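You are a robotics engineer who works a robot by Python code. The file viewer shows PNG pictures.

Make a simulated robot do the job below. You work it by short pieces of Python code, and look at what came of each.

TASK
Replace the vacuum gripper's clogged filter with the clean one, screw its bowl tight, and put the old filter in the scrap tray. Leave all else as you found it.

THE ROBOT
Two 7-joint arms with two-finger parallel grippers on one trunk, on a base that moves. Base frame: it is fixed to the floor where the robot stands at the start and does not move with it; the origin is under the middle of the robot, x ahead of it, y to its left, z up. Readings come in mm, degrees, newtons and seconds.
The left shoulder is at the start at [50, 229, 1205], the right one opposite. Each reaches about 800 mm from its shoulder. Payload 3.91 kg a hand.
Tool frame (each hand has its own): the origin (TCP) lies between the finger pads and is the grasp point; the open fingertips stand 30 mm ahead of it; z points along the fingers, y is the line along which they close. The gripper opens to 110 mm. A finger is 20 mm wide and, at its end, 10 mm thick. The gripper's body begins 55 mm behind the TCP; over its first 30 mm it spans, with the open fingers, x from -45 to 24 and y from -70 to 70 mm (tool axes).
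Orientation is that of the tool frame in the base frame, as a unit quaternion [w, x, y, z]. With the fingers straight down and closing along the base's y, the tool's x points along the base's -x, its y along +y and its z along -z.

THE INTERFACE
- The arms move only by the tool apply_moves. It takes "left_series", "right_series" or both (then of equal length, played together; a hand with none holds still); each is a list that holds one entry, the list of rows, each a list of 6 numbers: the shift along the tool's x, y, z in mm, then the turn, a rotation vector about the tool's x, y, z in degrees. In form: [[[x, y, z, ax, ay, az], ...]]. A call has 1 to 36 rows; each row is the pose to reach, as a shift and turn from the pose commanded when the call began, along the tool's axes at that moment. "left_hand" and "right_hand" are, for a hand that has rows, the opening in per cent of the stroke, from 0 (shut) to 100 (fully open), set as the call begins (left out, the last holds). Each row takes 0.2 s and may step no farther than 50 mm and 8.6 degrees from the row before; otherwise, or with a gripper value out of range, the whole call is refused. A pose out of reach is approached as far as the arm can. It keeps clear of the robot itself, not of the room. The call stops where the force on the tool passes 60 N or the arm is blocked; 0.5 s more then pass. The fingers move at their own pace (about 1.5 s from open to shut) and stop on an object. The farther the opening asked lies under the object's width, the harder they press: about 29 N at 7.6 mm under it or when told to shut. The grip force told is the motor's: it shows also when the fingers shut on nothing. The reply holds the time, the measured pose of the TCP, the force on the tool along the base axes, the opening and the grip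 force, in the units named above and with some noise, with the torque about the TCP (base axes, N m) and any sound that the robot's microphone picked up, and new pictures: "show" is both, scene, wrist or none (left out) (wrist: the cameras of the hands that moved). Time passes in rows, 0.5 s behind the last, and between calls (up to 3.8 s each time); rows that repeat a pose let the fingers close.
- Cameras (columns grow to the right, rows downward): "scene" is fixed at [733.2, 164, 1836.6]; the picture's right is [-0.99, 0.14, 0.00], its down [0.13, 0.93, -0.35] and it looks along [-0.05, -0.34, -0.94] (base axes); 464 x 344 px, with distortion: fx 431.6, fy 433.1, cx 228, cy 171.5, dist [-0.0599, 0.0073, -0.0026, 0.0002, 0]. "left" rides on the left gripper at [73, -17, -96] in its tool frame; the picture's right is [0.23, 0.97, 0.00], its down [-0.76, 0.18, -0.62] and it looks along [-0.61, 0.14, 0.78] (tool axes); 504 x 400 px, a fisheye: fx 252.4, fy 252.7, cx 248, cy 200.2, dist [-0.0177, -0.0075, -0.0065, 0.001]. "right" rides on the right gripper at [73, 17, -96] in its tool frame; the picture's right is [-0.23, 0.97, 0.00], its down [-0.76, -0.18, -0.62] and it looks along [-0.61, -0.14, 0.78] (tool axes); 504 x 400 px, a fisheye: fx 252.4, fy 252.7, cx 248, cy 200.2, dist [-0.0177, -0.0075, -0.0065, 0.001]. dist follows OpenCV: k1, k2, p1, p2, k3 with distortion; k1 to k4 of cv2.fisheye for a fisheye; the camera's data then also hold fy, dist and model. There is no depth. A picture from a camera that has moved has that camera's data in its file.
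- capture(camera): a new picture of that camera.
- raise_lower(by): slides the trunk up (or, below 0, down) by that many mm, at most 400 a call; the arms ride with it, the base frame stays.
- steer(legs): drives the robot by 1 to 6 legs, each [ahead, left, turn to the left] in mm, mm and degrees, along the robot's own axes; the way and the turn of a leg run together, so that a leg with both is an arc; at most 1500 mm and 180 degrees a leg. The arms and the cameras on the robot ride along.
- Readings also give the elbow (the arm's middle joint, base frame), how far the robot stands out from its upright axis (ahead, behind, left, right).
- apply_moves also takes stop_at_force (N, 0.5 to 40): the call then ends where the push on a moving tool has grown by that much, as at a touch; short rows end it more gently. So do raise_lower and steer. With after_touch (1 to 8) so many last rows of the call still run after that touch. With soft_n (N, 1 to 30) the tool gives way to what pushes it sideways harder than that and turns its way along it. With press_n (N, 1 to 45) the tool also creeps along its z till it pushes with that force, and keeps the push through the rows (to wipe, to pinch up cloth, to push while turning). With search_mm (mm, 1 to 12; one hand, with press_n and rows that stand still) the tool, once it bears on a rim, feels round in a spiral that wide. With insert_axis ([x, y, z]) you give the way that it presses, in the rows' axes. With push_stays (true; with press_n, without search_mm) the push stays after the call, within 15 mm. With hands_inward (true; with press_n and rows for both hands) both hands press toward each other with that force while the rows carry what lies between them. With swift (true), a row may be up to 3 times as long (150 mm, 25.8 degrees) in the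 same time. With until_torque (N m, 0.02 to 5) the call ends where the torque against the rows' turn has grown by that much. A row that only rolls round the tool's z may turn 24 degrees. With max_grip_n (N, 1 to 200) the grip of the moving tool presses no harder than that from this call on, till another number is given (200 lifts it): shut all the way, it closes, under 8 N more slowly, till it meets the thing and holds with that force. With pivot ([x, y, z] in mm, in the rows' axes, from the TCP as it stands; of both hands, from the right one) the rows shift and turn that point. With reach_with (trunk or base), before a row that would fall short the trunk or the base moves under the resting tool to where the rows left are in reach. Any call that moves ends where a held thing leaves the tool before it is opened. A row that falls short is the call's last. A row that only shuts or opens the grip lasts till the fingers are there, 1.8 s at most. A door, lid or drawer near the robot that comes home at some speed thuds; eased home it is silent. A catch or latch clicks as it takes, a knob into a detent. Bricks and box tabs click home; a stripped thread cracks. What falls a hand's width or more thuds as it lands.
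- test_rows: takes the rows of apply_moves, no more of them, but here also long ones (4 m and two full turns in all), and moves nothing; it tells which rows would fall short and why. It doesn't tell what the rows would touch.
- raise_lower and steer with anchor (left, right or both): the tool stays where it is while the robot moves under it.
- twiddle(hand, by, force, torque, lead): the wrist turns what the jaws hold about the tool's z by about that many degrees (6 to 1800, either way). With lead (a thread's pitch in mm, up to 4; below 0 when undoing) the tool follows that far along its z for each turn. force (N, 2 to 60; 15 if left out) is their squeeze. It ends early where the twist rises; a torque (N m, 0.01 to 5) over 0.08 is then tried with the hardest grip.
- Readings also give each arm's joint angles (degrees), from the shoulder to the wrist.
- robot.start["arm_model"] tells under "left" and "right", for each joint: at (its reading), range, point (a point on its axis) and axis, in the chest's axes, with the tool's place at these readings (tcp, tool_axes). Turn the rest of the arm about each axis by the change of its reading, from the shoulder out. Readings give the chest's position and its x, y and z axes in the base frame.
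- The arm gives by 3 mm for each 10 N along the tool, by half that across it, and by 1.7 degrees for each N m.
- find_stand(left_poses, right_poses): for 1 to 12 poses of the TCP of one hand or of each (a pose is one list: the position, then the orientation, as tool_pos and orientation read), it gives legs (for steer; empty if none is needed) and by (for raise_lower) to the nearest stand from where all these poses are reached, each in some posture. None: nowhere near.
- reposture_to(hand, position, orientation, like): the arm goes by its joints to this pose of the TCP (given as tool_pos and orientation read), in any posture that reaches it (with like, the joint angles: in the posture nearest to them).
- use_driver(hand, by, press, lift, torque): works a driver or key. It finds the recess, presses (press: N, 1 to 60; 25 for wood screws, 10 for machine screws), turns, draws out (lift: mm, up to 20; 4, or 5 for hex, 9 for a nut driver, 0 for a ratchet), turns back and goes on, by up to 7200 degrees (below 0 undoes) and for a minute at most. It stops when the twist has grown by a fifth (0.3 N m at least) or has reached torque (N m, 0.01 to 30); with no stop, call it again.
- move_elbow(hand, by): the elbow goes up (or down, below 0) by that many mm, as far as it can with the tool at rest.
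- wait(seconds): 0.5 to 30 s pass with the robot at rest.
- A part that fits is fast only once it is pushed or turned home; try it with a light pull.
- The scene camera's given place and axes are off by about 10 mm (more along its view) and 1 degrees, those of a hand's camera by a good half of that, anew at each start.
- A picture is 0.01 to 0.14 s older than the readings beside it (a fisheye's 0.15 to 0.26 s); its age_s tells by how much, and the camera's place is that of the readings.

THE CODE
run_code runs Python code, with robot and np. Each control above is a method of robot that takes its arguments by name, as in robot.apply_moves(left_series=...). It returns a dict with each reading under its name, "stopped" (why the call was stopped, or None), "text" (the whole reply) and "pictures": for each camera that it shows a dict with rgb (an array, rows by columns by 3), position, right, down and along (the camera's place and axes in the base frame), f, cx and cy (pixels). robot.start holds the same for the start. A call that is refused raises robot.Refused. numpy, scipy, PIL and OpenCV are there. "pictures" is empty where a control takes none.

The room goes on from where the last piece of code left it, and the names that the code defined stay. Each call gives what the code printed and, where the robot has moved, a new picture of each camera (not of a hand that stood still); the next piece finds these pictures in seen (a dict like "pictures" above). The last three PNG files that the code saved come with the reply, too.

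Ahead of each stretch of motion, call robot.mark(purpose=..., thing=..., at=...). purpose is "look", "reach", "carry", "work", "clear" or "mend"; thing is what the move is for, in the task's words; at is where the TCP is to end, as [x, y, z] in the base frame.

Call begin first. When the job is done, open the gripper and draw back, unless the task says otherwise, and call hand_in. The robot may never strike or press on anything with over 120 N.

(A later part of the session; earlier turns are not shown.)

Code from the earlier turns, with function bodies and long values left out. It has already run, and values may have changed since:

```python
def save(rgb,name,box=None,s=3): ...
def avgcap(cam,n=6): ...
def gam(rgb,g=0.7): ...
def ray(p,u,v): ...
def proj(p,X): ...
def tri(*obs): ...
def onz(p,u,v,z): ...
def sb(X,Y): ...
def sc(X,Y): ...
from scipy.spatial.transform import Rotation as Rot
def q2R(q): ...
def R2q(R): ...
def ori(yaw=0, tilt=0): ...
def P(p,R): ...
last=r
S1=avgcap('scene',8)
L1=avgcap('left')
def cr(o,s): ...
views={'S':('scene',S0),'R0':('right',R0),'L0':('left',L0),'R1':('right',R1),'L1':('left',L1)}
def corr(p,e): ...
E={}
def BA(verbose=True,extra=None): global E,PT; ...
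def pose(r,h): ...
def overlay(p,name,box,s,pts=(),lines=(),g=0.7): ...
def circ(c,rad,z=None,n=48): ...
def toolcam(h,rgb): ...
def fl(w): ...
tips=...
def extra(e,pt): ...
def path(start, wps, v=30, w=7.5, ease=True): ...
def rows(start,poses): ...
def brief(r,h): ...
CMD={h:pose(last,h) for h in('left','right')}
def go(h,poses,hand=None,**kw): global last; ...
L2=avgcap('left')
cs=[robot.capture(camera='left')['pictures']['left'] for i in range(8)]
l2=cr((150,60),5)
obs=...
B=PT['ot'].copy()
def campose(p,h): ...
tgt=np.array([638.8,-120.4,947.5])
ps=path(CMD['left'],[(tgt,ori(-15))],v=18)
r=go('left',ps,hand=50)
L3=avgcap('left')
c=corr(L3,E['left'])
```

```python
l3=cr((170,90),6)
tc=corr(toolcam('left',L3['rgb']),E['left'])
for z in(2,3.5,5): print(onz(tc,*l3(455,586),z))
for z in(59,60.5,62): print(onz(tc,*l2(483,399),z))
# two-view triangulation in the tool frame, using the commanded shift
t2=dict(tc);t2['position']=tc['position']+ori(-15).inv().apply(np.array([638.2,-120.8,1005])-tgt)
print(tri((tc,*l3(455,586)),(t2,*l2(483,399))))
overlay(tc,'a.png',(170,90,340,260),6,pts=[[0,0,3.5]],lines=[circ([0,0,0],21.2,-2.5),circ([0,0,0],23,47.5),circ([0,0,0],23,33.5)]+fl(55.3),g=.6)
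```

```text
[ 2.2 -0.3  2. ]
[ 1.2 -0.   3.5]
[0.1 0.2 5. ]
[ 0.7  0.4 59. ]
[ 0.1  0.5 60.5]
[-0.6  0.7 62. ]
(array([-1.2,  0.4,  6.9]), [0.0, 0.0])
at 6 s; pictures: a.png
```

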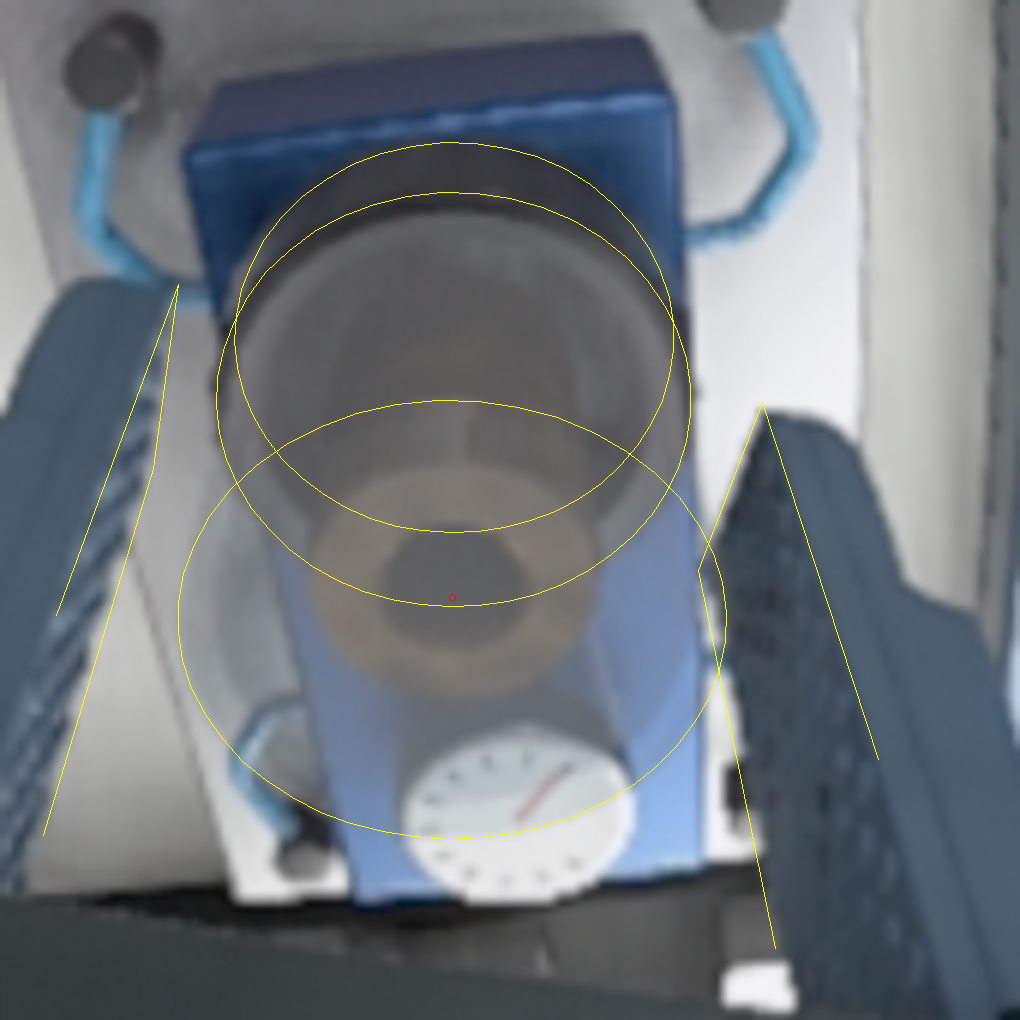

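```python
robot.mark(purpose="work",thing="bowl",at=[float(a) for a in tgt])
r=go('left',[CMD['left']],hand=0)
print(r['text'])
ps=[(tgt,ori(-15+a)) for a in(3,7,11,15)]
r=go('left',ps)
print(r['text'])
S2=avgcap('scene');L4=avgcap('left')
save(gam(np.hstack([S1['rgb'][160:240,190:290],S2['rgb'][160:240,190:290]])),'a.png',None,6)
save(gam(L4['rgb'],.6),'b.png',(150,40,360,260),5)
```

```text
left stop None p [ 638.7 -120.1  947.6] yaw -15.1 z [ 0.002 -0.    -1.   ] F [0.6, 0.0, 0.6] M [0.02, 0.0, 0.01] w 44.9 g 29.0 j [83.6, -1.7, -93.3, 59.8, -94.1, 84.0, -148.0]
time_s: 6.9
left_tool_pos: [638.7, -120.1, 947.6]
left_orientation: [0.001, 0.131, 0.991, 0.0]
left_wrist_force: [0.6, 0.0, 0.6]
left_mean force: [0.28, -0.32, 0.17]
left_moment: [0.02, 0.0, 0.01]
left_width: 44.9
left_grip_force: 29.0
left_joint angles: [83.6, -1.7, -93.3, 59.8, -94.1, 84.0, -148.0]
left_elbow: [420.7, 81.2, 1173.1]
right_tool_pos: [533.4, -294.8, 1120.8]
right_orientation: [-0.001, -0.13, 0.992, 0.0]
right_wrist_force: [-0.4, 1.2, -0.4]
right_mean force: [-0.01, -0.04, -0.17]
right_moment: [0.03, 0.01, -0.03]
right_width: 110.1
right_grip_force: 0.1
right_joint angles: [89.3, 50.7, -67.5, 120.6, -78.8, 109.0, -108.3]
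right_elbow: [494.6, -577.8, 1208.2]
left joints allow a turn about the tool's z of: [20.0, -320.0]
trunk travel left (down, up): [-425.0, 78.0]
robot x, y, heading: [122.9, -201.1, 14.8]
stands out: [565.0, 295.0, 295.0, 524.0]
chest position: [128.3, -201.0, 1205.5]
chest axes: [[0.9663, 0.2575, 0.0], [-0.2575, 0.9663, 0.0], [0.0, 0.0, 1.0]]
left stop None p [ 638.4 -119.2  948. ] yaw -0.2 z [ 0.004  0.002 -1.   ] F [-0.3, 0.6, 0.4] M [-0.01, 0.01, -0.2] w 44.7 g 27.6 j [83.6, -1.5, -93.2, 60.1, -94.3, 84.2, -133.1]
time_s: 8.1
left_tool_pos: [638.4, -119.2, 948.0]
left_orientation: [0.002, 0.002, 1.0, 0.001]
left_wrist_force: [-0.3, 0.6, 0.4]
left_moment: [-0.01, 0.01, -0.2]
left_width: 44.7
left_grip_force: 27.6
left_joint angles: [83.6, -1.5, -93.2, 60.1, -94.3, 84.2, -133.1]
left_elbow: [421.0, 83.3, 1168.2]
right_tool_pos: [533.4, -294.7, 1120.8]
right_orientation: [-0.001, -0.13, 0.992, 0.0]
right_wrist_force: [-0.6, 0.1, 0.1]
right_moment: [0.01, -0.03, -0.01]
right_width: 110.1
right_grip_force: 0.1
right_joint angles: [89.3, 50.7, -67.4, 120.6, -78.8, 109.0, -108.3]
right_elbow: [494.6, -577.8, 1208.2]
left joints allow a turn about the tool's z of: [30.0, -310.0]
trunk travel left (down, up): [-425.0, 78.0]
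robot x, y, heading: [122.9, -201.1, 14.8]
stands out: [563.0, 295.0, 295.0, 524.0]
chest position: [128.3, -200.9, 1205.5]
chest axes: [[0.9663, 0.2575, 0.0], [-0.2575, 0.9663, -0.0001], [0.0, 0.0001, 1.0]]
at 8 s; pictures: scene, left, a.png, b.png
```

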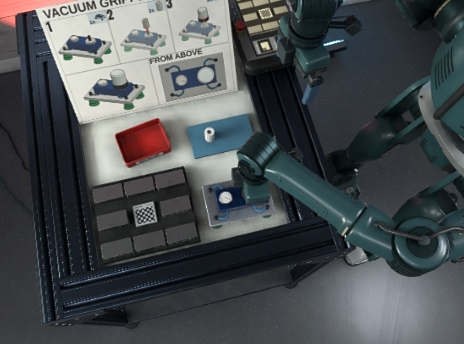

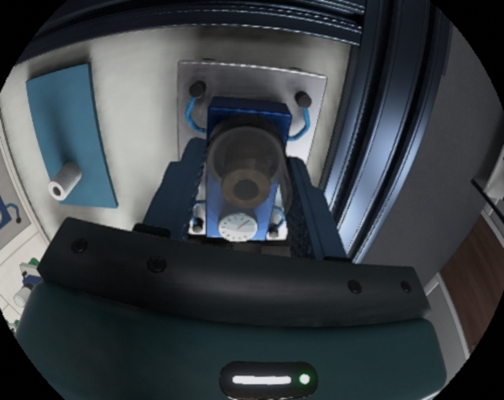

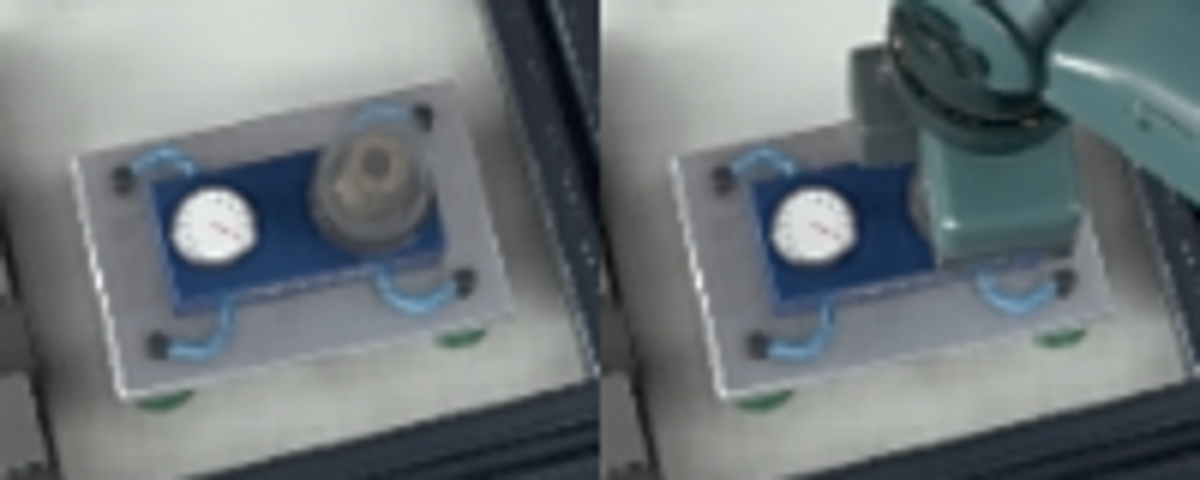

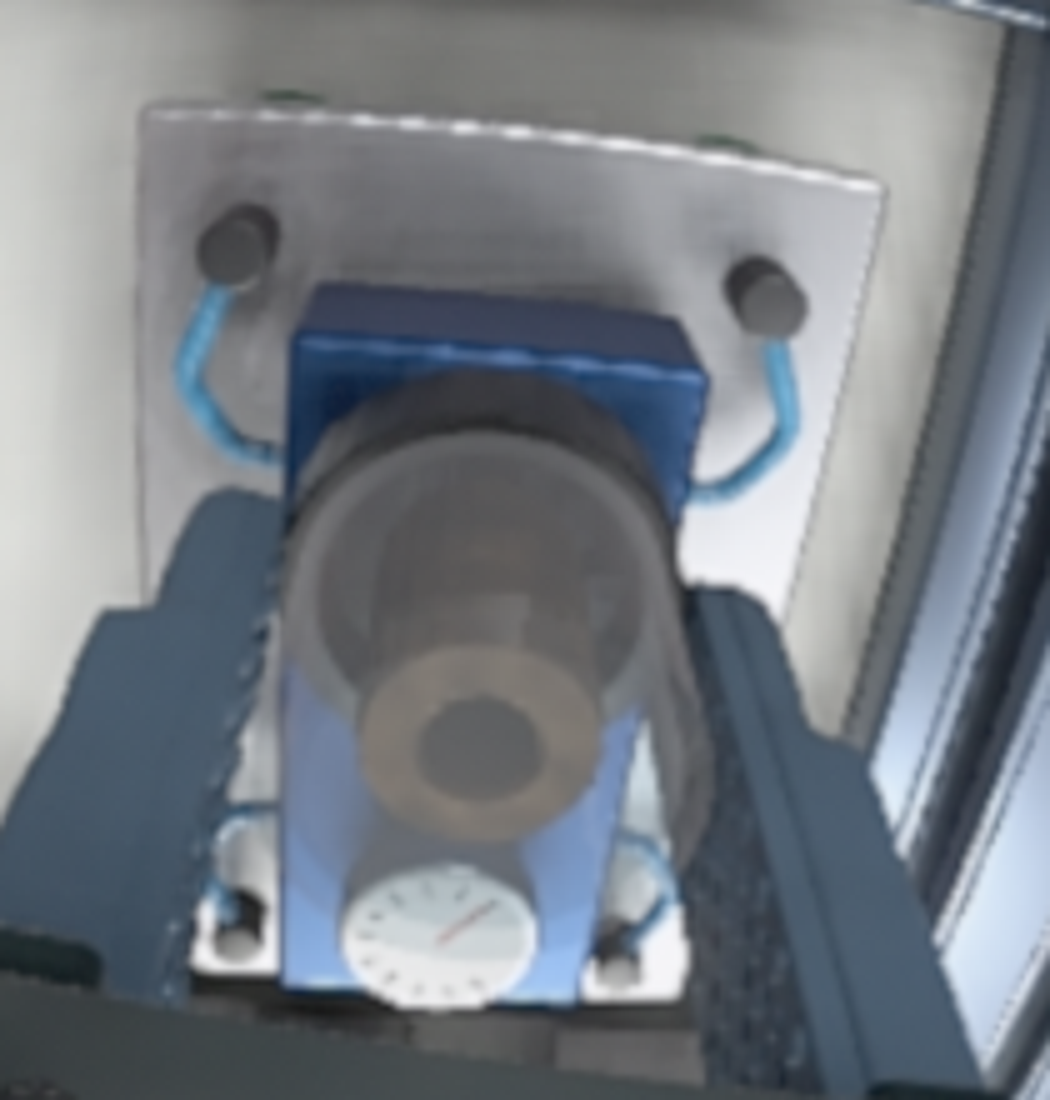

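```python
def screw(h,axis_xy,z0,yaw0,dyaw,lead,off=(0,0),step=20):
    # turn about a vertical axis; off = axis position in the tool's x,y
    n=int(np.ceil(abs(dyaw)/step))+1
    sp=np.ones(n);sp[0]=.6;sp[-1]=.45;a=np.cumsum(sp)/sp.sum()*dyaw
    out=[]
    for x in a:
        R=ori(yaw0+x);out.append((np.array([axis_xy[0],axis_xy[1],z0+lead*x/360])-R.apply([off[0],off[1],0]),R))
    return out
ps=screw('left',tgt[:2],tgt[2],0,105,2.5)
r=go('left',ps)
print(r['text'])
L5=avgcap('left')
save(gam(L5['rgb'],.6),'b.png',(150,40,360,260),5)
```

```text
left stop None p [ 635.7 -122.   948.5] yaw 105.0 z [-0.006 -0.001 -1.   ] F [-6.0, 0.9, 1.2] M [0.08, 0.14, -0.08] w 44.7 g 27.6 j [82.5, -1.3, -91.4, 60.4, -95.6, 85.5, -27.9]
time_s: 9.8
left_tool_pos: [635.7, -122.0, 948.5]
left_orientation: [0.002, 0.793, -0.609, -0.002]
left_wrist_force: [-6.0, 0.9, 1.2]
left_moment: [0.08, 0.14, -0.08]
left_width: 44.7
left_grip_force: 27.6
left_joint angles: [82.5, -1.3, -91.4, 60.4, -95.6, 85.5, -27.9]
left_elbow: [418.4, 86.3, 1162.9]
right_tool_pos: [532.7, -294.9, 1121.2]
right_orientation: [-0.001, -0.13, 0.992, 0.0]
right_wrist_force: [0.5, -0.2, -0.4]
right_moment: [0.0, 0.01, 0.0]
right_width: 110.1
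right_grip_force: 0.1
right_joint angles: [89.3, 50.7, -67.5, 120.6, -78.8, 109.0, -108.3]
right_elbow: [494.6, -577.8, 1208.2]
left joints allow a turn about the tool's z of: [140.0, -200.0]
trunk travel left (down, up): [-425.0, 78.0]
robot x, y, heading: [122.9, -201.1, 14.8]
stands out: [569.0, 295.0, 295.0, 524.0]
chest position: [126.0, -201.8, 1205.3]
chest axes: [[0.9663, 0.2574, 0.0008], [-0.2574, 0.9663, -0.0002], [-0.0008, 0.0, 1.0]]
at 10 s; pictures: scene, left, b.png
```

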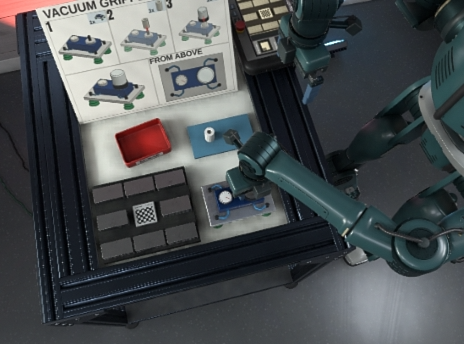

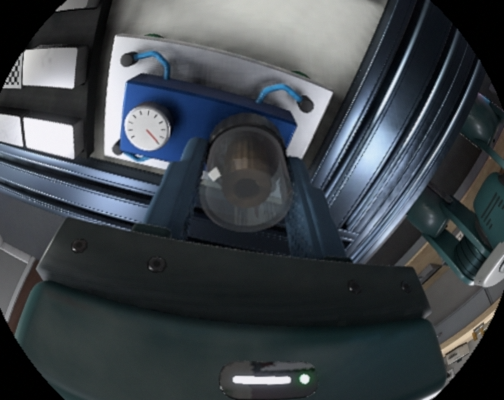

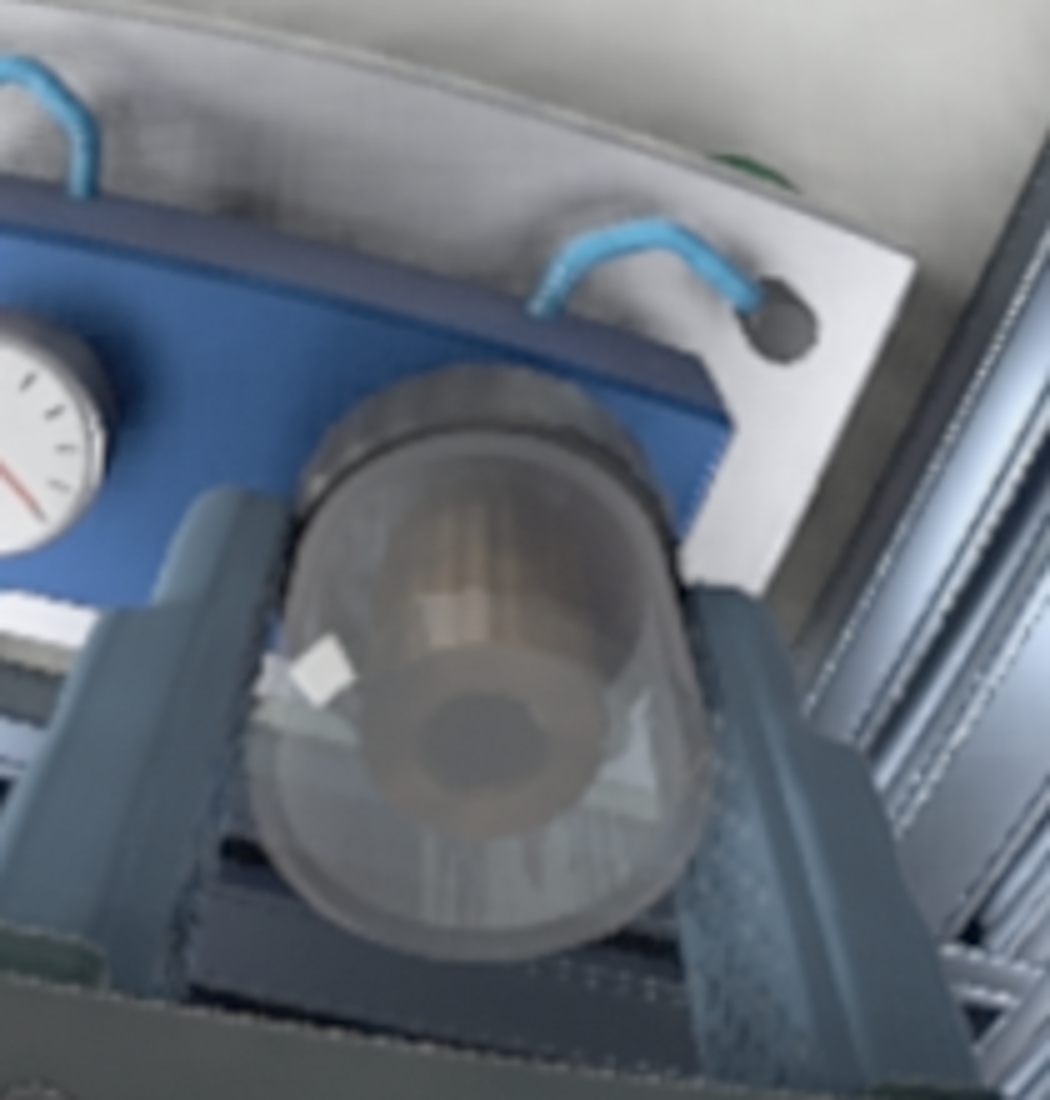

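```python
S3=avgcap('scene')
save(gam(np.hstack([S1['rgb'][160:240,190:290],S3['rgb'][160:240,190:290]])),'a.png',None,6)
a=S1['rgb'][160:240,190:290].mean(2);b=S3['rgb'][160:240,190:290].mean(2)
save(gam(np.dstack([a,b,b])),'b.png',None,10)
def gauge(p):
    g=p['rgb'][188:208,215:236].min(2);m=np.clip(g-110,0,80);yy,xx=np.mgrid[188:208,215:236];return (m*xx).sum()/m.sum(),(m*yy).sum()/m.sum()
print(gauge(S1),gauge(S2),gauge(S3))
print(campose(L4,'left')[0],campose(L5,'left')[0])
```

```text
(np.float64(225.12540457835578), np.float64(197.19449184958512)) (np.float64(225.10750888935365), np.float64(197.13869483371678)) (np.float64(224.89226670160957), np.float64(196.56714494747646))
[ 638.37556489 -119.28047139  947.30805563] [ 634.77635216 -119.46993046  947.55718179]
at 10 s; pictures: a.png, b.png
```

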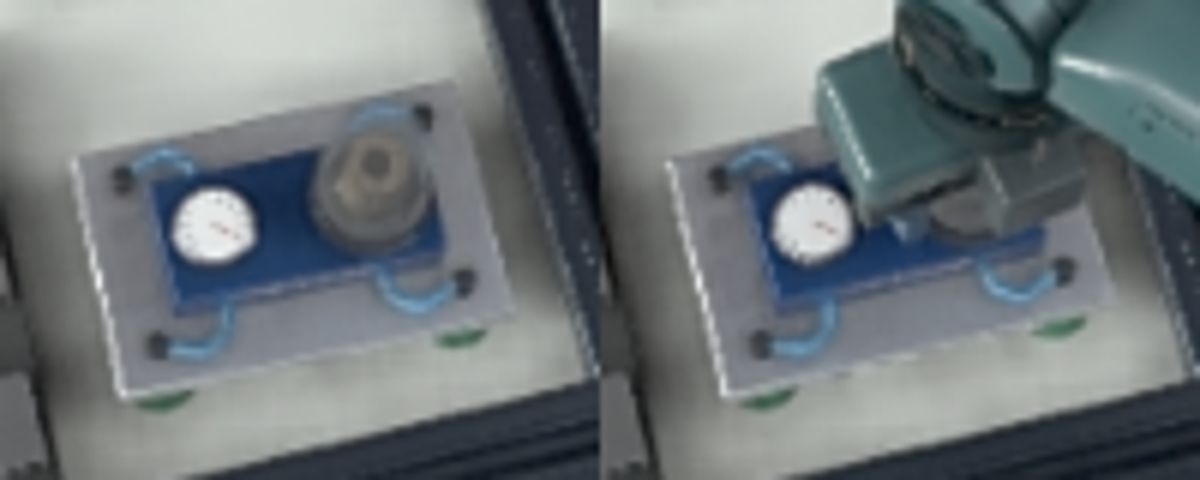

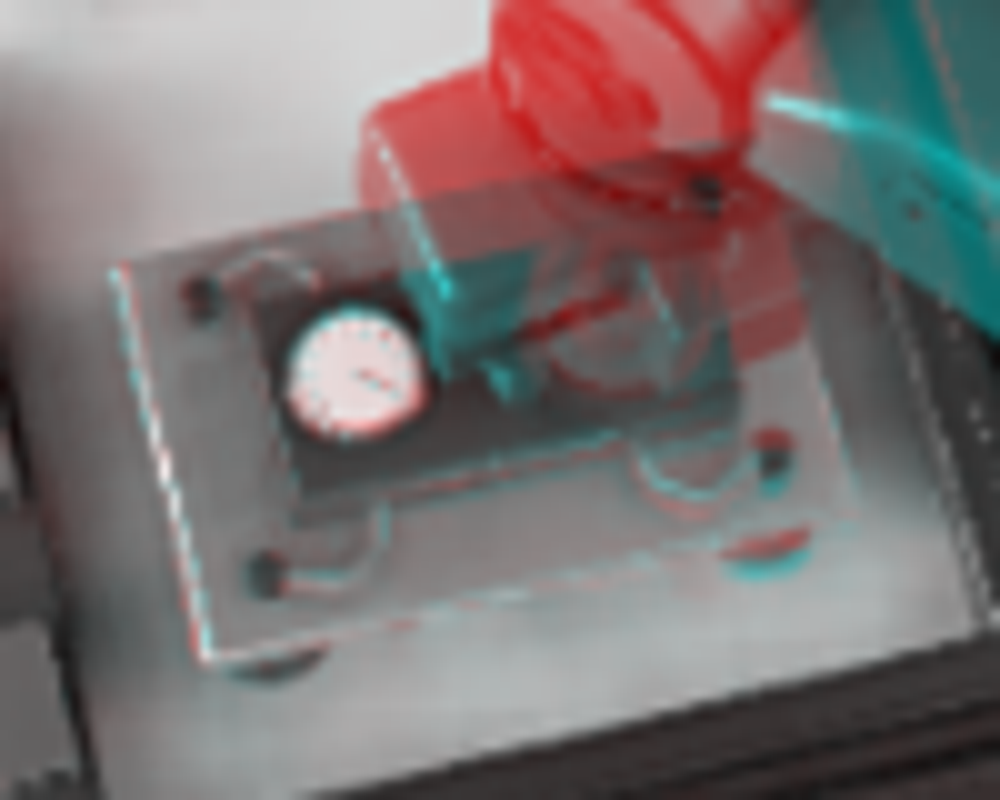

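```python
save(gam(L5['rgb'],.6),'a.png',(180,100,320,245),8)
tc=corr(toolcam('left',L5['rgb']),E['left'])
overlay(tc,'b.png',(180,100,320,245),8,pts=[[2.3,0,2]],lines=[circ([2.3,0,0],20.5,-5),circ([2.3,0,0],22.4,44),circ([2.3,0,0],22.4,30)]+fl(44.8),g=.6)
overlay(tc,'c.png',(180,100,320,245),8,pts=[[0,0,5]],lines=[circ([0,0,0],21.2,-2),circ([0,0,0],23,47.5),circ([0,0,0],23,33.5)]+fl(44.8),g=.6)
```

```text
at 10 s; pictures: a.png, b.png, c.png
```

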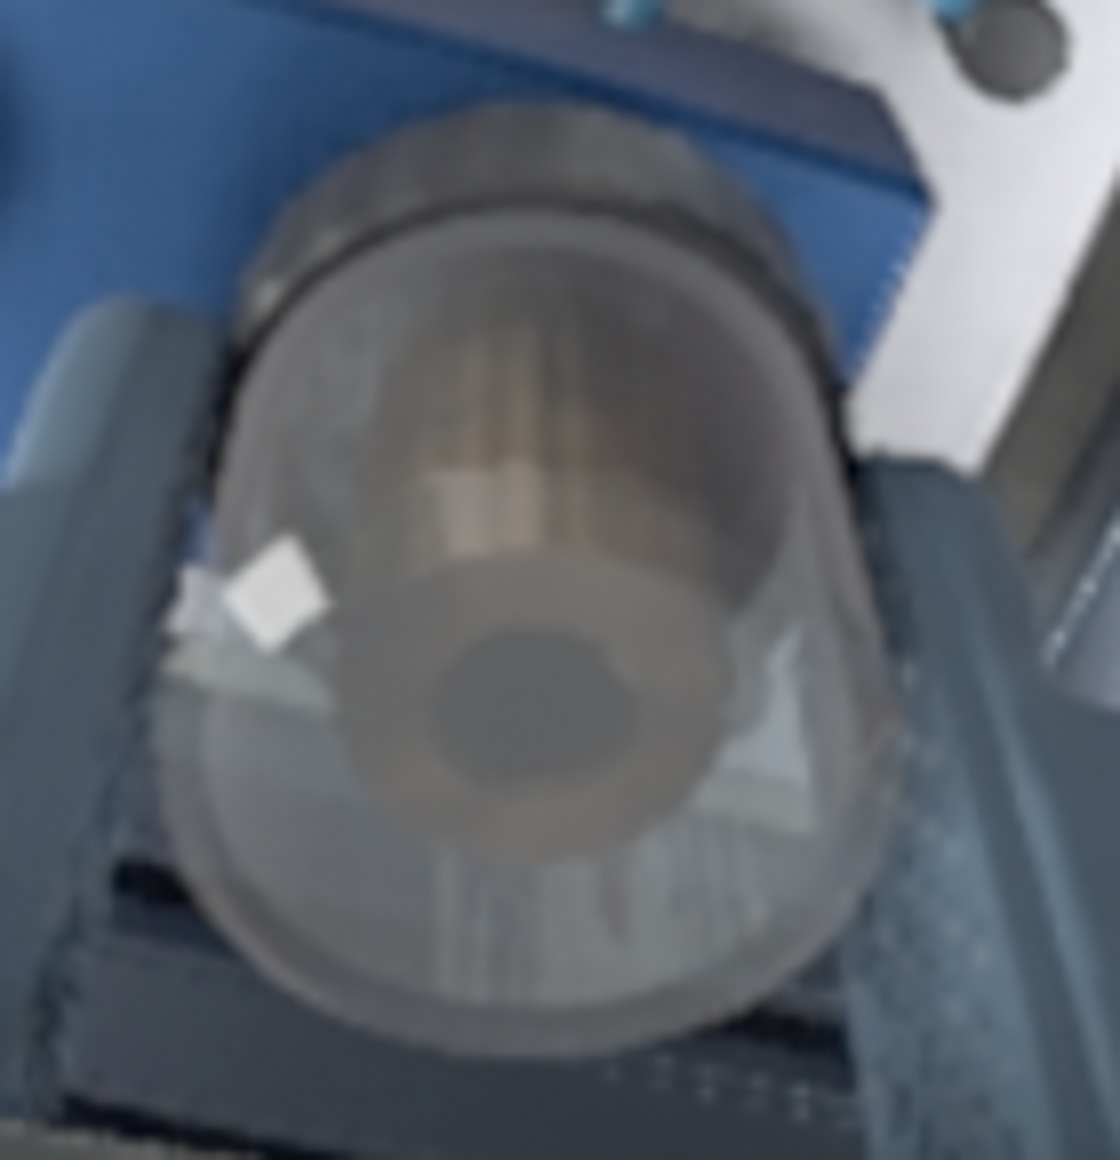

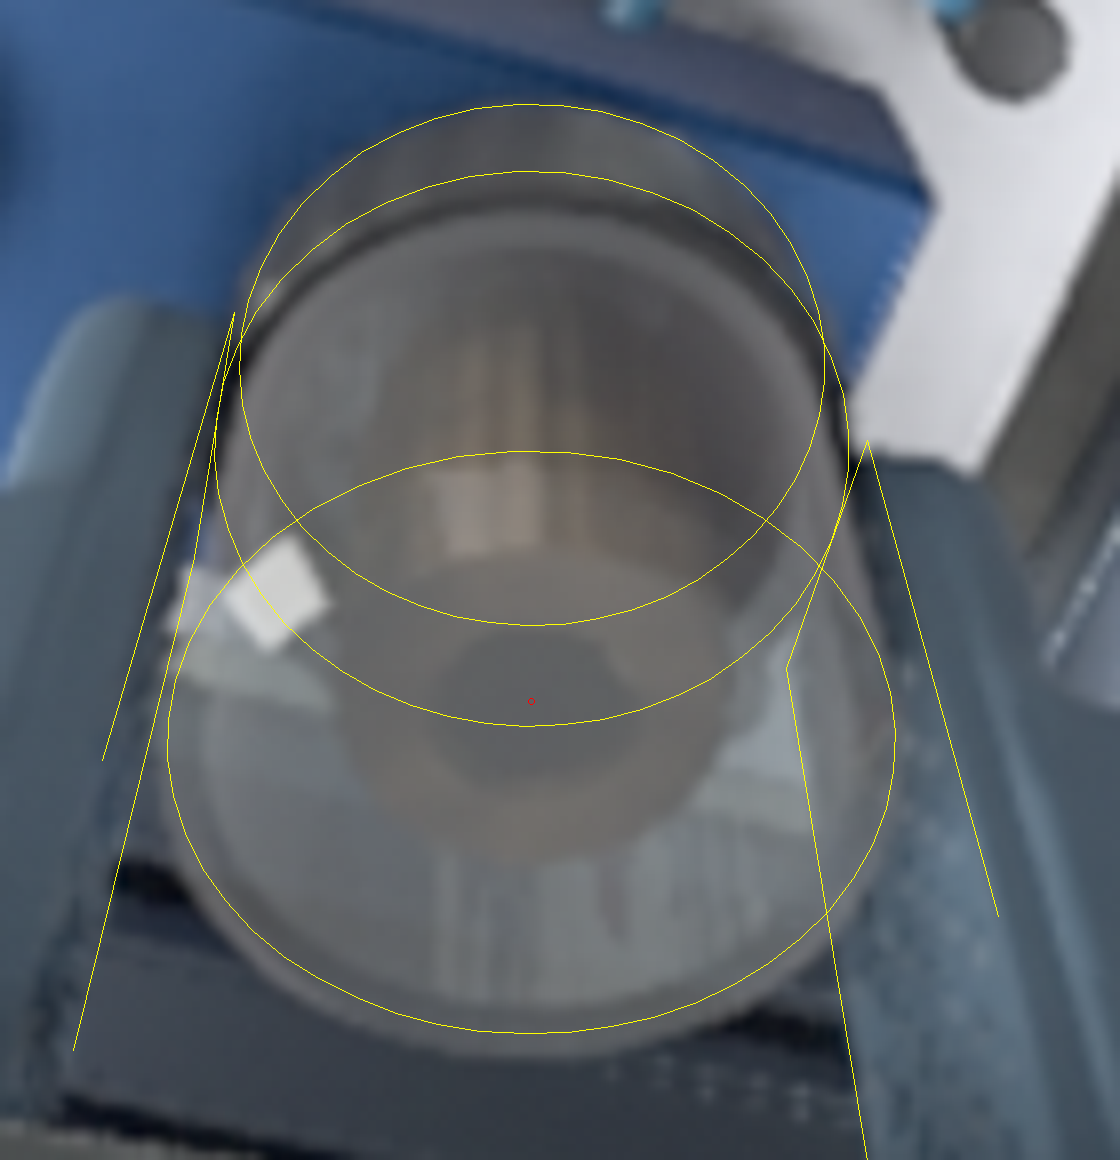

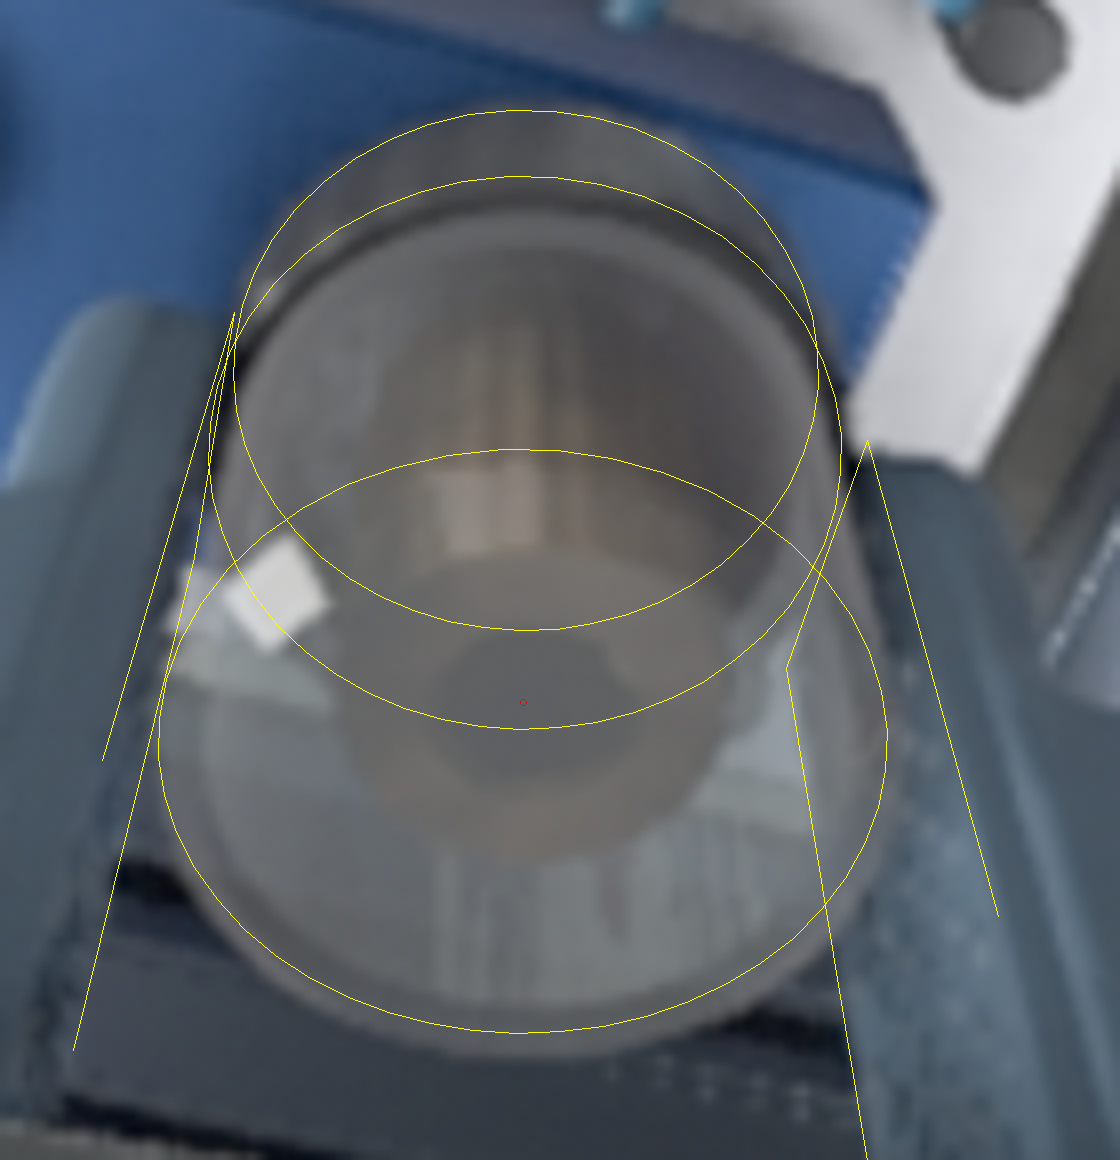

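```python
AX=np.array([636.4,-122.8]);OFF=(2.3,0)
ps=screw('left',AX,948.4,105,192,3,OFF)
r=go('left',ps+[ps[-1]])
print(r['text'])
L6=avgcap('left');S4=avgcap('scene')
save(gam(L6['rgb'],.6),'b.png',(150,40,360,260),5)
a=S3['rgb'][160:240,190:290].mean(2);b=S4['rgb'][160:240,190:290].mean(2)
save(gam(np.dstack([a,b,b])),'a.png',None,8)
print(CMD['left'][0],campose(L6,'left')[0],gauge(S4))
```

```text
Traceback (most recent call last):
  File "code21", line 4, in <module>
    r=go('left',ps+[ps[-1]])
  File "code13", line 6, in go
    r=robot.apply_moves(**a,**kw);last=r
Refused: row 1 steps farther than a row can; nothing moved
at 10 s; pictures: scene
```

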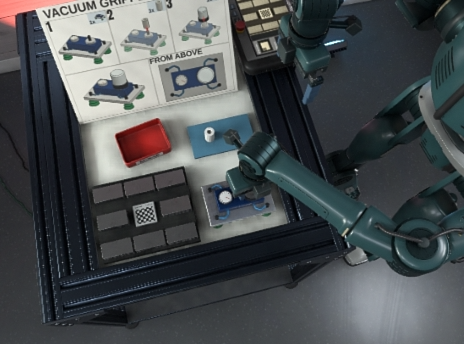

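```python
def rows(start,poses):
    p0,R0_=start;out=[];prev=np.zeros(3)
    for p,R in poses:
        v=np.degrees((R0_.inv()*R).as_rotvec());n=np.linalg.norm(v)
        if n>1e-6:
            alt=v*(n-360)/n
            if np.linalg.norm(alt-prev)<np.linalg.norm(v-prev): v=alt
        prev=v;out.append([float(a) for a in np.r_[R0_.inv().apply(p-p0),v]])
    return out
def sp(yaw,z,ax=None,off=None):
    ax=AX if ax is None else ax; off=OFF if off is None else off
    R=ori(yaw);return (np.array([ax[0],ax[1],z])-R.apply([off[0],off[1],0]),R)
ps=[sp(113,948.45)]+[sp(y,948.4+3*(y-105)/360) for y in list(np.linspace(130,290,9))+[297,297]]
try: r=go('left',ps)
except robot.Refused as e:
    print(e)
    ps=[sp(y,948.4+3*(y-105)/360) for y in list(np.linspace(113,297,23))+[297]]
    r=go('left',ps)
print(r['text'])
L6=avgcap('left');S4=avgcap('scene')
save(gam(L6['rgb'],.6),'b.png',(150,40,360,260),5)
a=S3['rgb'][160:240,190:290].mean(2);b=S4['rgb'][160:240,190:290].mean(2)
save(gam(np.dstack([a,b,b])),'a.png',None,8)
print(CMD['left'][0],campose(L6,'left')[0],gauge(S4))
```

```text
left stop None p [ 637.9 -125.7  948.2] yaw -63.0 z [ 0.002 -0.004 -1.   ] F [-0.7, -2.4, -3.2] M [-0.05, -0.02, 0.0] w 44.7 g 27.6 j [79.5, -1.9, -85.9, 60.3, -101.4, 88.4, 164.1]
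time_s: 12.3
left_tool_pos: [637.9, -125.7, 948.2]
left_orientation: [0.002, 0.523, 0.853, -0.001]
left_wrist_force: [-0.7, -2.4, -3.2]
left_moment: [-0.05, -0.02, 0.0]
left_width: 44.7
left_grip_force: 27.6
left_joint angles: [79.5, -1.9, -85.9, 60.3, -101.4, 88.4, 164.1]
left_elbow: [416.5, 83.3, 1149.7]
right_tool_pos: [533.6, -295.1, 1120.8]
right_orientation: [-0.001, -0.13, 0.992, 0.0]
right_wrist_force: [-0.4, -0.2, -0.9]
right_moment: [-0.01, 0.0, -0.01]
right_width: 110.1
right_grip_force: 0.2
right_joint angles: [89.3, 50.7, -67.4, 120.6, -78.8, 109.0, -108.3]
right_elbow: [494.6, -577.8, 1208.2]
left joints allow a turn about the tool's z of: [330.0, -10.0]
trunk travel left (down, up): [-425.0, 78.0]
robot x, y, heading: [122.9, -201.1, 14.8]
stands out: [573.0, 295.0, 295.0, 524.0]
chest position: [127.9, -201.9, 1205.6]
chest axes: [[0.9663, 0.2574, -0.0002], [-0.2574, 0.9663, 0.0003], [0.0002, -0.0003, 1.0]]
[ 637.44417815 -124.84931501  950.        ] [ 637.24319544 -124.05561451  948.80802928] (np.float64(224.83177979081876), np.float64(196.66854842238854))
at 12 s; pictures: scene, left, b.png, a.png
```

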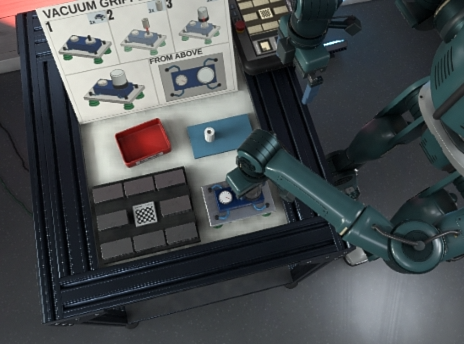

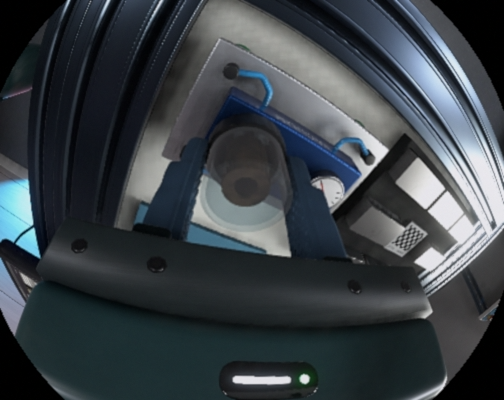

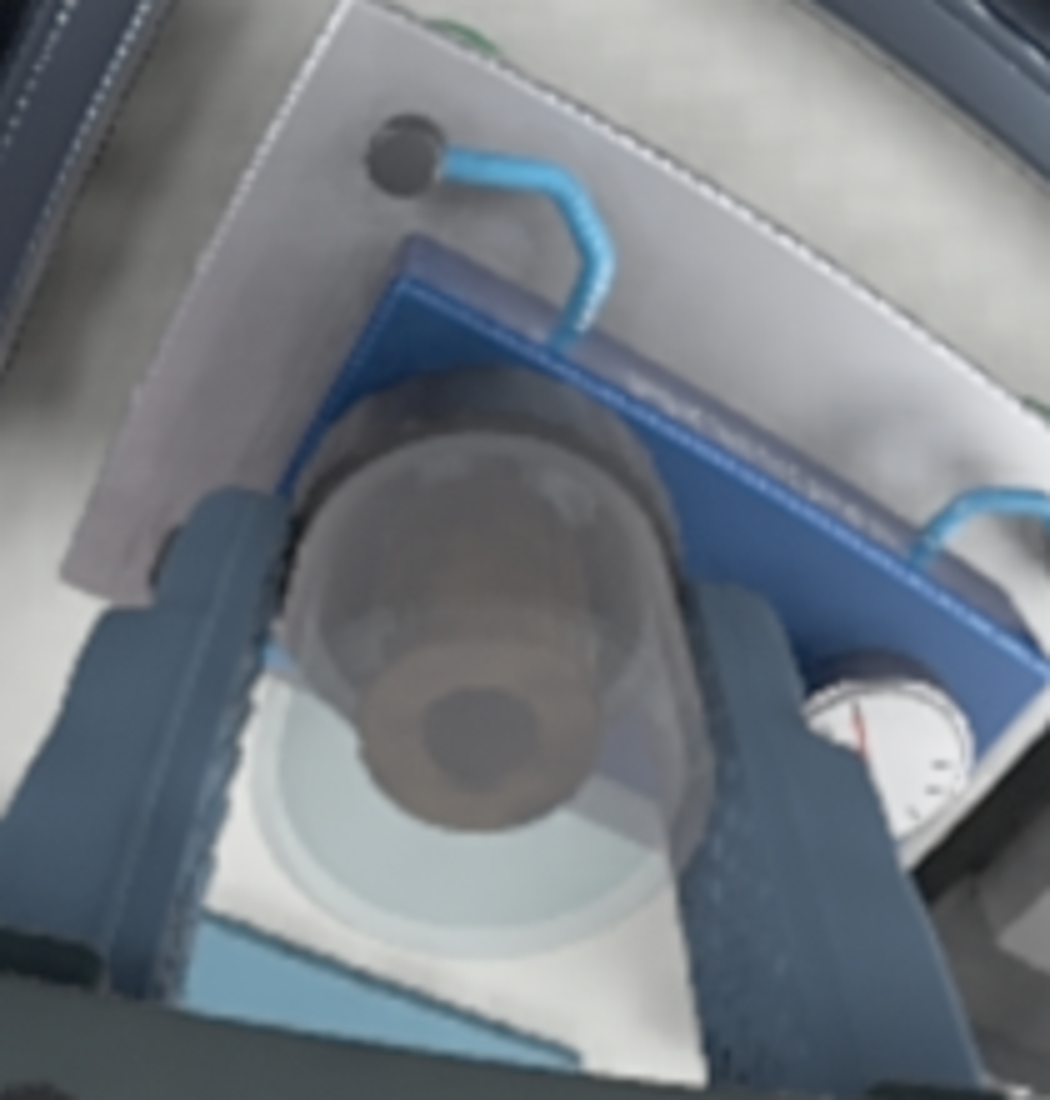

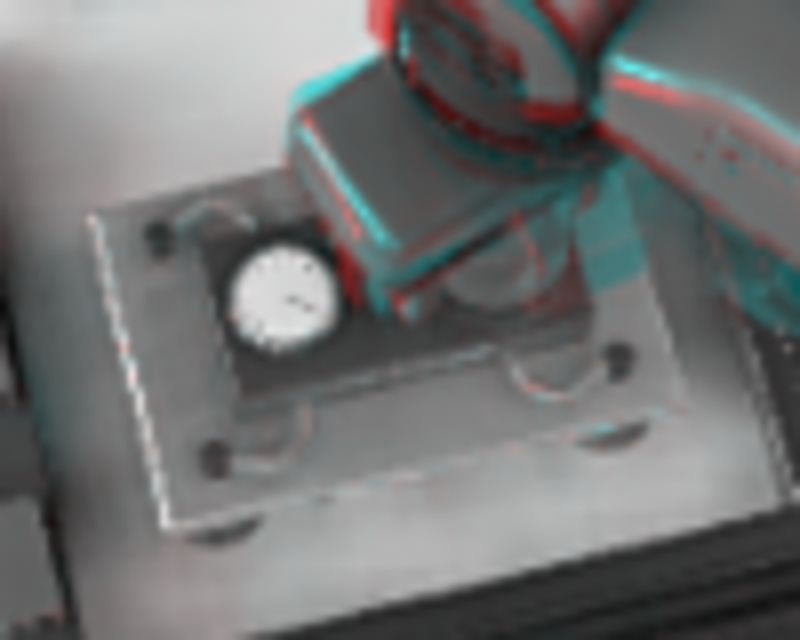

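```python
AX=np.array([636.1,-123.0]);OFF=(0,0)
p0=CMD['left'][0]
ys=[296]+list(np.linspace(283,-17,14))+[-28]
ps=[]
for i,y in enumerate(ys):
    f=min(1,i/8)
    ps.append((np.r_[p0[:2]*(1-f)+AX*f,948.8+(941-948.8)*i/(len(ys)-1)],ori(y)))
try: r=go('left',ps,hand=50)
except robot.Refused as e: print(e)
```

```text
left stop None p [ 636.  -122.2  940.2] yaw -28.1 z [ 0.003 -0.005 -1.   ] F [-0.4, -0.2, 0.2] M [0.02, -0.01, 0.02] w 54.7 g 0.1 j [83.8, -1.4, -95.1, 60.7, -92.9, 82.4, -160.4]
at 16 s; pictures: scene, left
```

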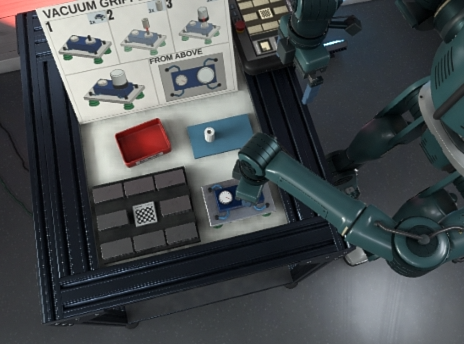

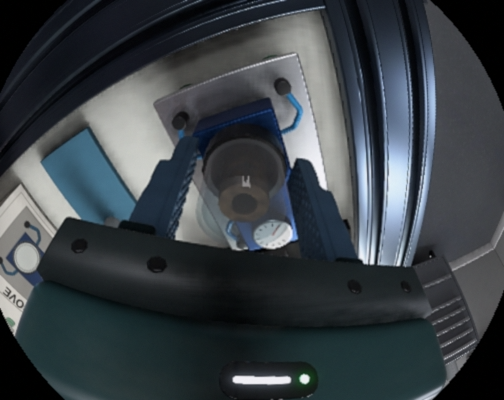

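```python
L7=avgcap('left')
r=go('left',[CMD['left']],hand=0)
ys=[-18]+list(np.linspace(2,286,15))+[296,296]
ps=[sp(y,941+min(1,(y+28)/100)*1.0+1.8*(y+28)/360) for y in ys]
r=go('left',ps)
print(r['text'],CMD['left'][0])
L8=avgcap('left');S5=avgcap('scene')
save(gam(np.hstack([L7['rgb'][90:260,170:330],L8['rgb'][90:260,170:330]]),.6),'b.png',None,4)
print(campose(L7,'left')[0],campose(L8,'left')[0],gauge(S5))
```

```text
left stop None p [ 636.  -122.4  940.2] yaw -28.1 z [ 0.003 -0.005 -1.   ] F [1.0, 0.7, 1.1] M [-0.26, 0.05, 0.03] w 45.0 g 29.4 j [83.8, -1.5, -95.1, 60.6, -93.0, 82.5, -160.5]
left stop None p [ 636.9 -121.8  942.1] yaw -63.8 z [-0.001 -0.002 -1.   ] F [0.2, 0.4, -2.2] M [-0.02, 0.17, -0.01] w 45.0 g 28.6 j [78.3, -1.5, -85.4, 60.5, -102.5, 88.3, 163.0]
time_s: 20.6
left_tool_pos: [636.9, -121.8, 942.1]
left_orientation: [0.0, 0.528, 0.849, -0.001]
left_wrist_force: [0.2, 0.4, -2.2]
left_moment: [-0.02, 0.17, -0.01]
left_width: 45.0
left_grip_force: 28.6
left_joint angles: [78.3, -1.5, -85.4, 60.5, -102.5, 88.3, 163.0]
left_elbow: [415.6, 84.4, 1145.0]
right_tool_pos: [533.1, -296.0, 1121.0]
right_orientation: [-0.001, -0.13, 0.992, 0.0]
right_wrist_force: [0.2, 0.0, 0.0]
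right_moment: [-0.01, -0.02, -0.01]
right_width: 110.1
right_grip_force: 0.0
right_joint angles: [89.1, 50.8, -67.5, 120.7, -79.0, 108.9, -108.3]
right_elbow: [494.1, -577.1, 1211.9]
left joints allow a turn about the tool's z of: [330.0, -10.0]
trunk travel left (down, up): [-425.0, 78.0]
robot x, y, heading: [122.9, -201.2, 14.8]
stands out: [572.0, 295.0, 295.0, 524.0]
chest position: [127.7, -201.5, 1206.0]
chest axes: [[0.9663, 0.2574, -0.0004], [-0.2574, 0.9663, 0.0], [0.0004, 0.0001, 1.0]] [ 636.1  -123.    943.62]
[ 635.04509091 -122.34358158  940.90103312] [ 635.54328821 -122.36799712  942.58535818] (np.float64(224.9199858850514), np.float64(196.57606634025848))
at 21 s; pictures: scene, left, b.png
```

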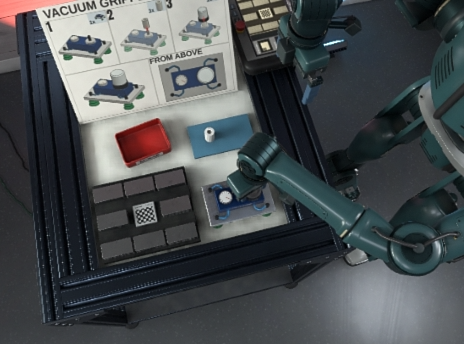

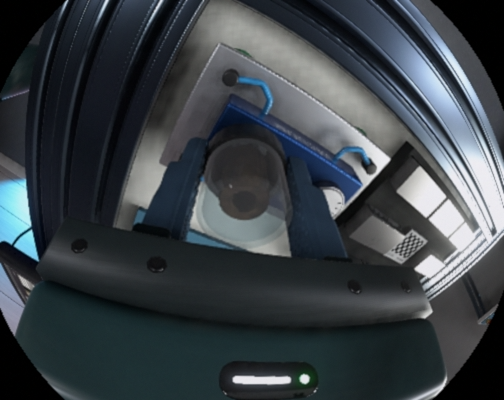

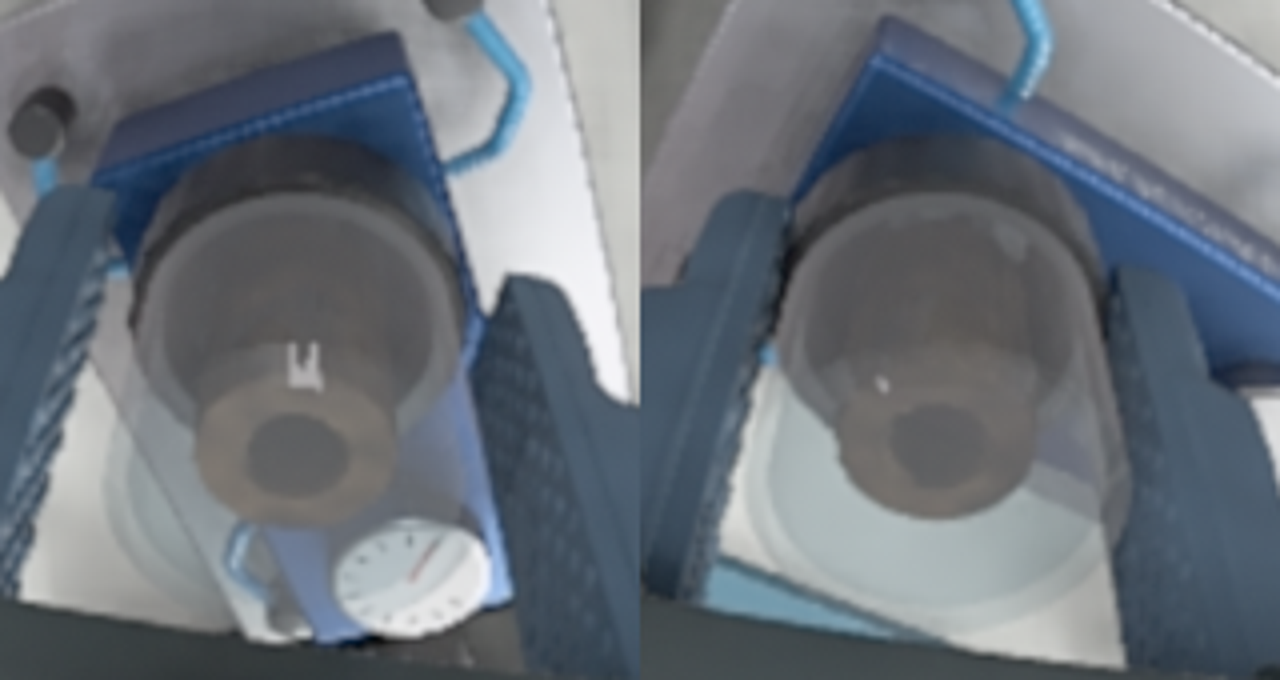

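```python
r=robot.wait(seconds=0.5);print(r['text'])
```

```text
time_s: 21.1
left_tool_pos: [636.9, -121.8, 942.1]
left_orientation: [0.001, 0.529, 0.849, -0.001]
left_wrist_force: [0.3, 0.7, -2.7]
left_mean force: [-0.21, -0.12, -3.08]
left_moment: [-0.07, 0.19, 0.04]
left_width: 45.0
left_grip_force: 29.4
left_joint angles: [78.3, -1.5, -85.4, 60.5, -102.5, 88.3, 162.9]
left_elbow: [415.6, 84.4, 1145.0]
right_tool_pos: [533.0, -296.0, 1121.0]
right_orientation: [-0.001, -0.13, 0.992, 0.0]
right_wrist_force: [-0.7, 0.6, -0.1]
right_mean force: [-0.02, -0.06, -0.3]
right_moment: [0.01, -0.01, 0.02]
right_width: 110.1
right_grip_force: 0.1
right_joint angles: [89.1, 50.8, -67.5, 120.7, -79.0, 108.9, -108.3]
right_elbow: [494.1, -577.1, 1211.9]
trunk travel left (down, up): [-425.0, 78.0]
robot x, y, heading: [122.9, -201.1, 14.8]
stands out: [572.0, 295.0, 295.0, 524.0]
chest position: [127.6, -201.6, 1206.1]
chest axes: [[0.9663, 0.2575, -0.0003], [-0.2575, 0.9663, 0.0], [0.0003, 0.0001, 1.0]]
at 21 s; pictures: scene
```

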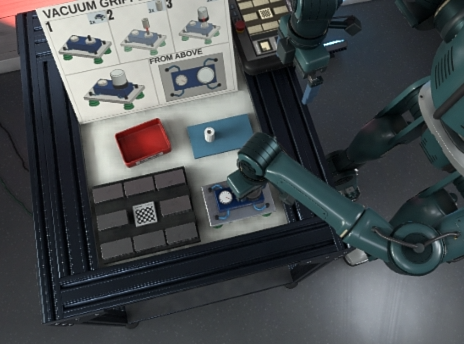

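```python
ys=[296]+list(np.linspace(283,-17,14))+[-28]
r=go('left',[sp(y,942.4) for y in ys],hand=50)
r=go('left',[CMD['left']],hand=0)
ys=[-18]+list(np.linspace(2,92,6))+[102,102,102]
ps=[sp(y,942.4+min(1,(y+28)/60)*1.3+1.5*(y+28)/360) for y in ys]
r=go('left',ps);print(r.get('left_mean force'),CMD['left'][0])
```

```text
left stop None p [ 635.  -123.4  941.2] yaw -28.5 z [ 0.004  0.001 -1.   ] F [-0.2, -1.3, -0.3] M [-0.04, -0.01, -0.04] w 55.0 g 0.1 j [83.8, -1.6, -95.1, 60.6, -93.1, 82.5, -160.6]
left stop None p [ 635.2 -123.3  941.3] yaw -28.1 z [ 0.004 -0.001 -1.   ] F [0.3, 0.8, 0.1] M [0.0, -0.01, 0.02] w 45.5 g 28.8 j [83.8, -1.6, -95.1, 60.5, -93.1, 82.5, -160.4]
left stop None p [ 636.  -122.2  942. ] yaw 101.9 z [-0.002  0.004 -1.   ] F [-2.1, 0.2, -3.4] M [0.0, -0.06, 0.04] w 45.5 g 29.2 j [82.7, -1.7, -92.4, 60.2, -95.3, 84.7, -30.5]
[-0.68, -0.28, -0.99] [ 636.1        -123.          944.24166667]
at 28 s; pictures: scene, left
```

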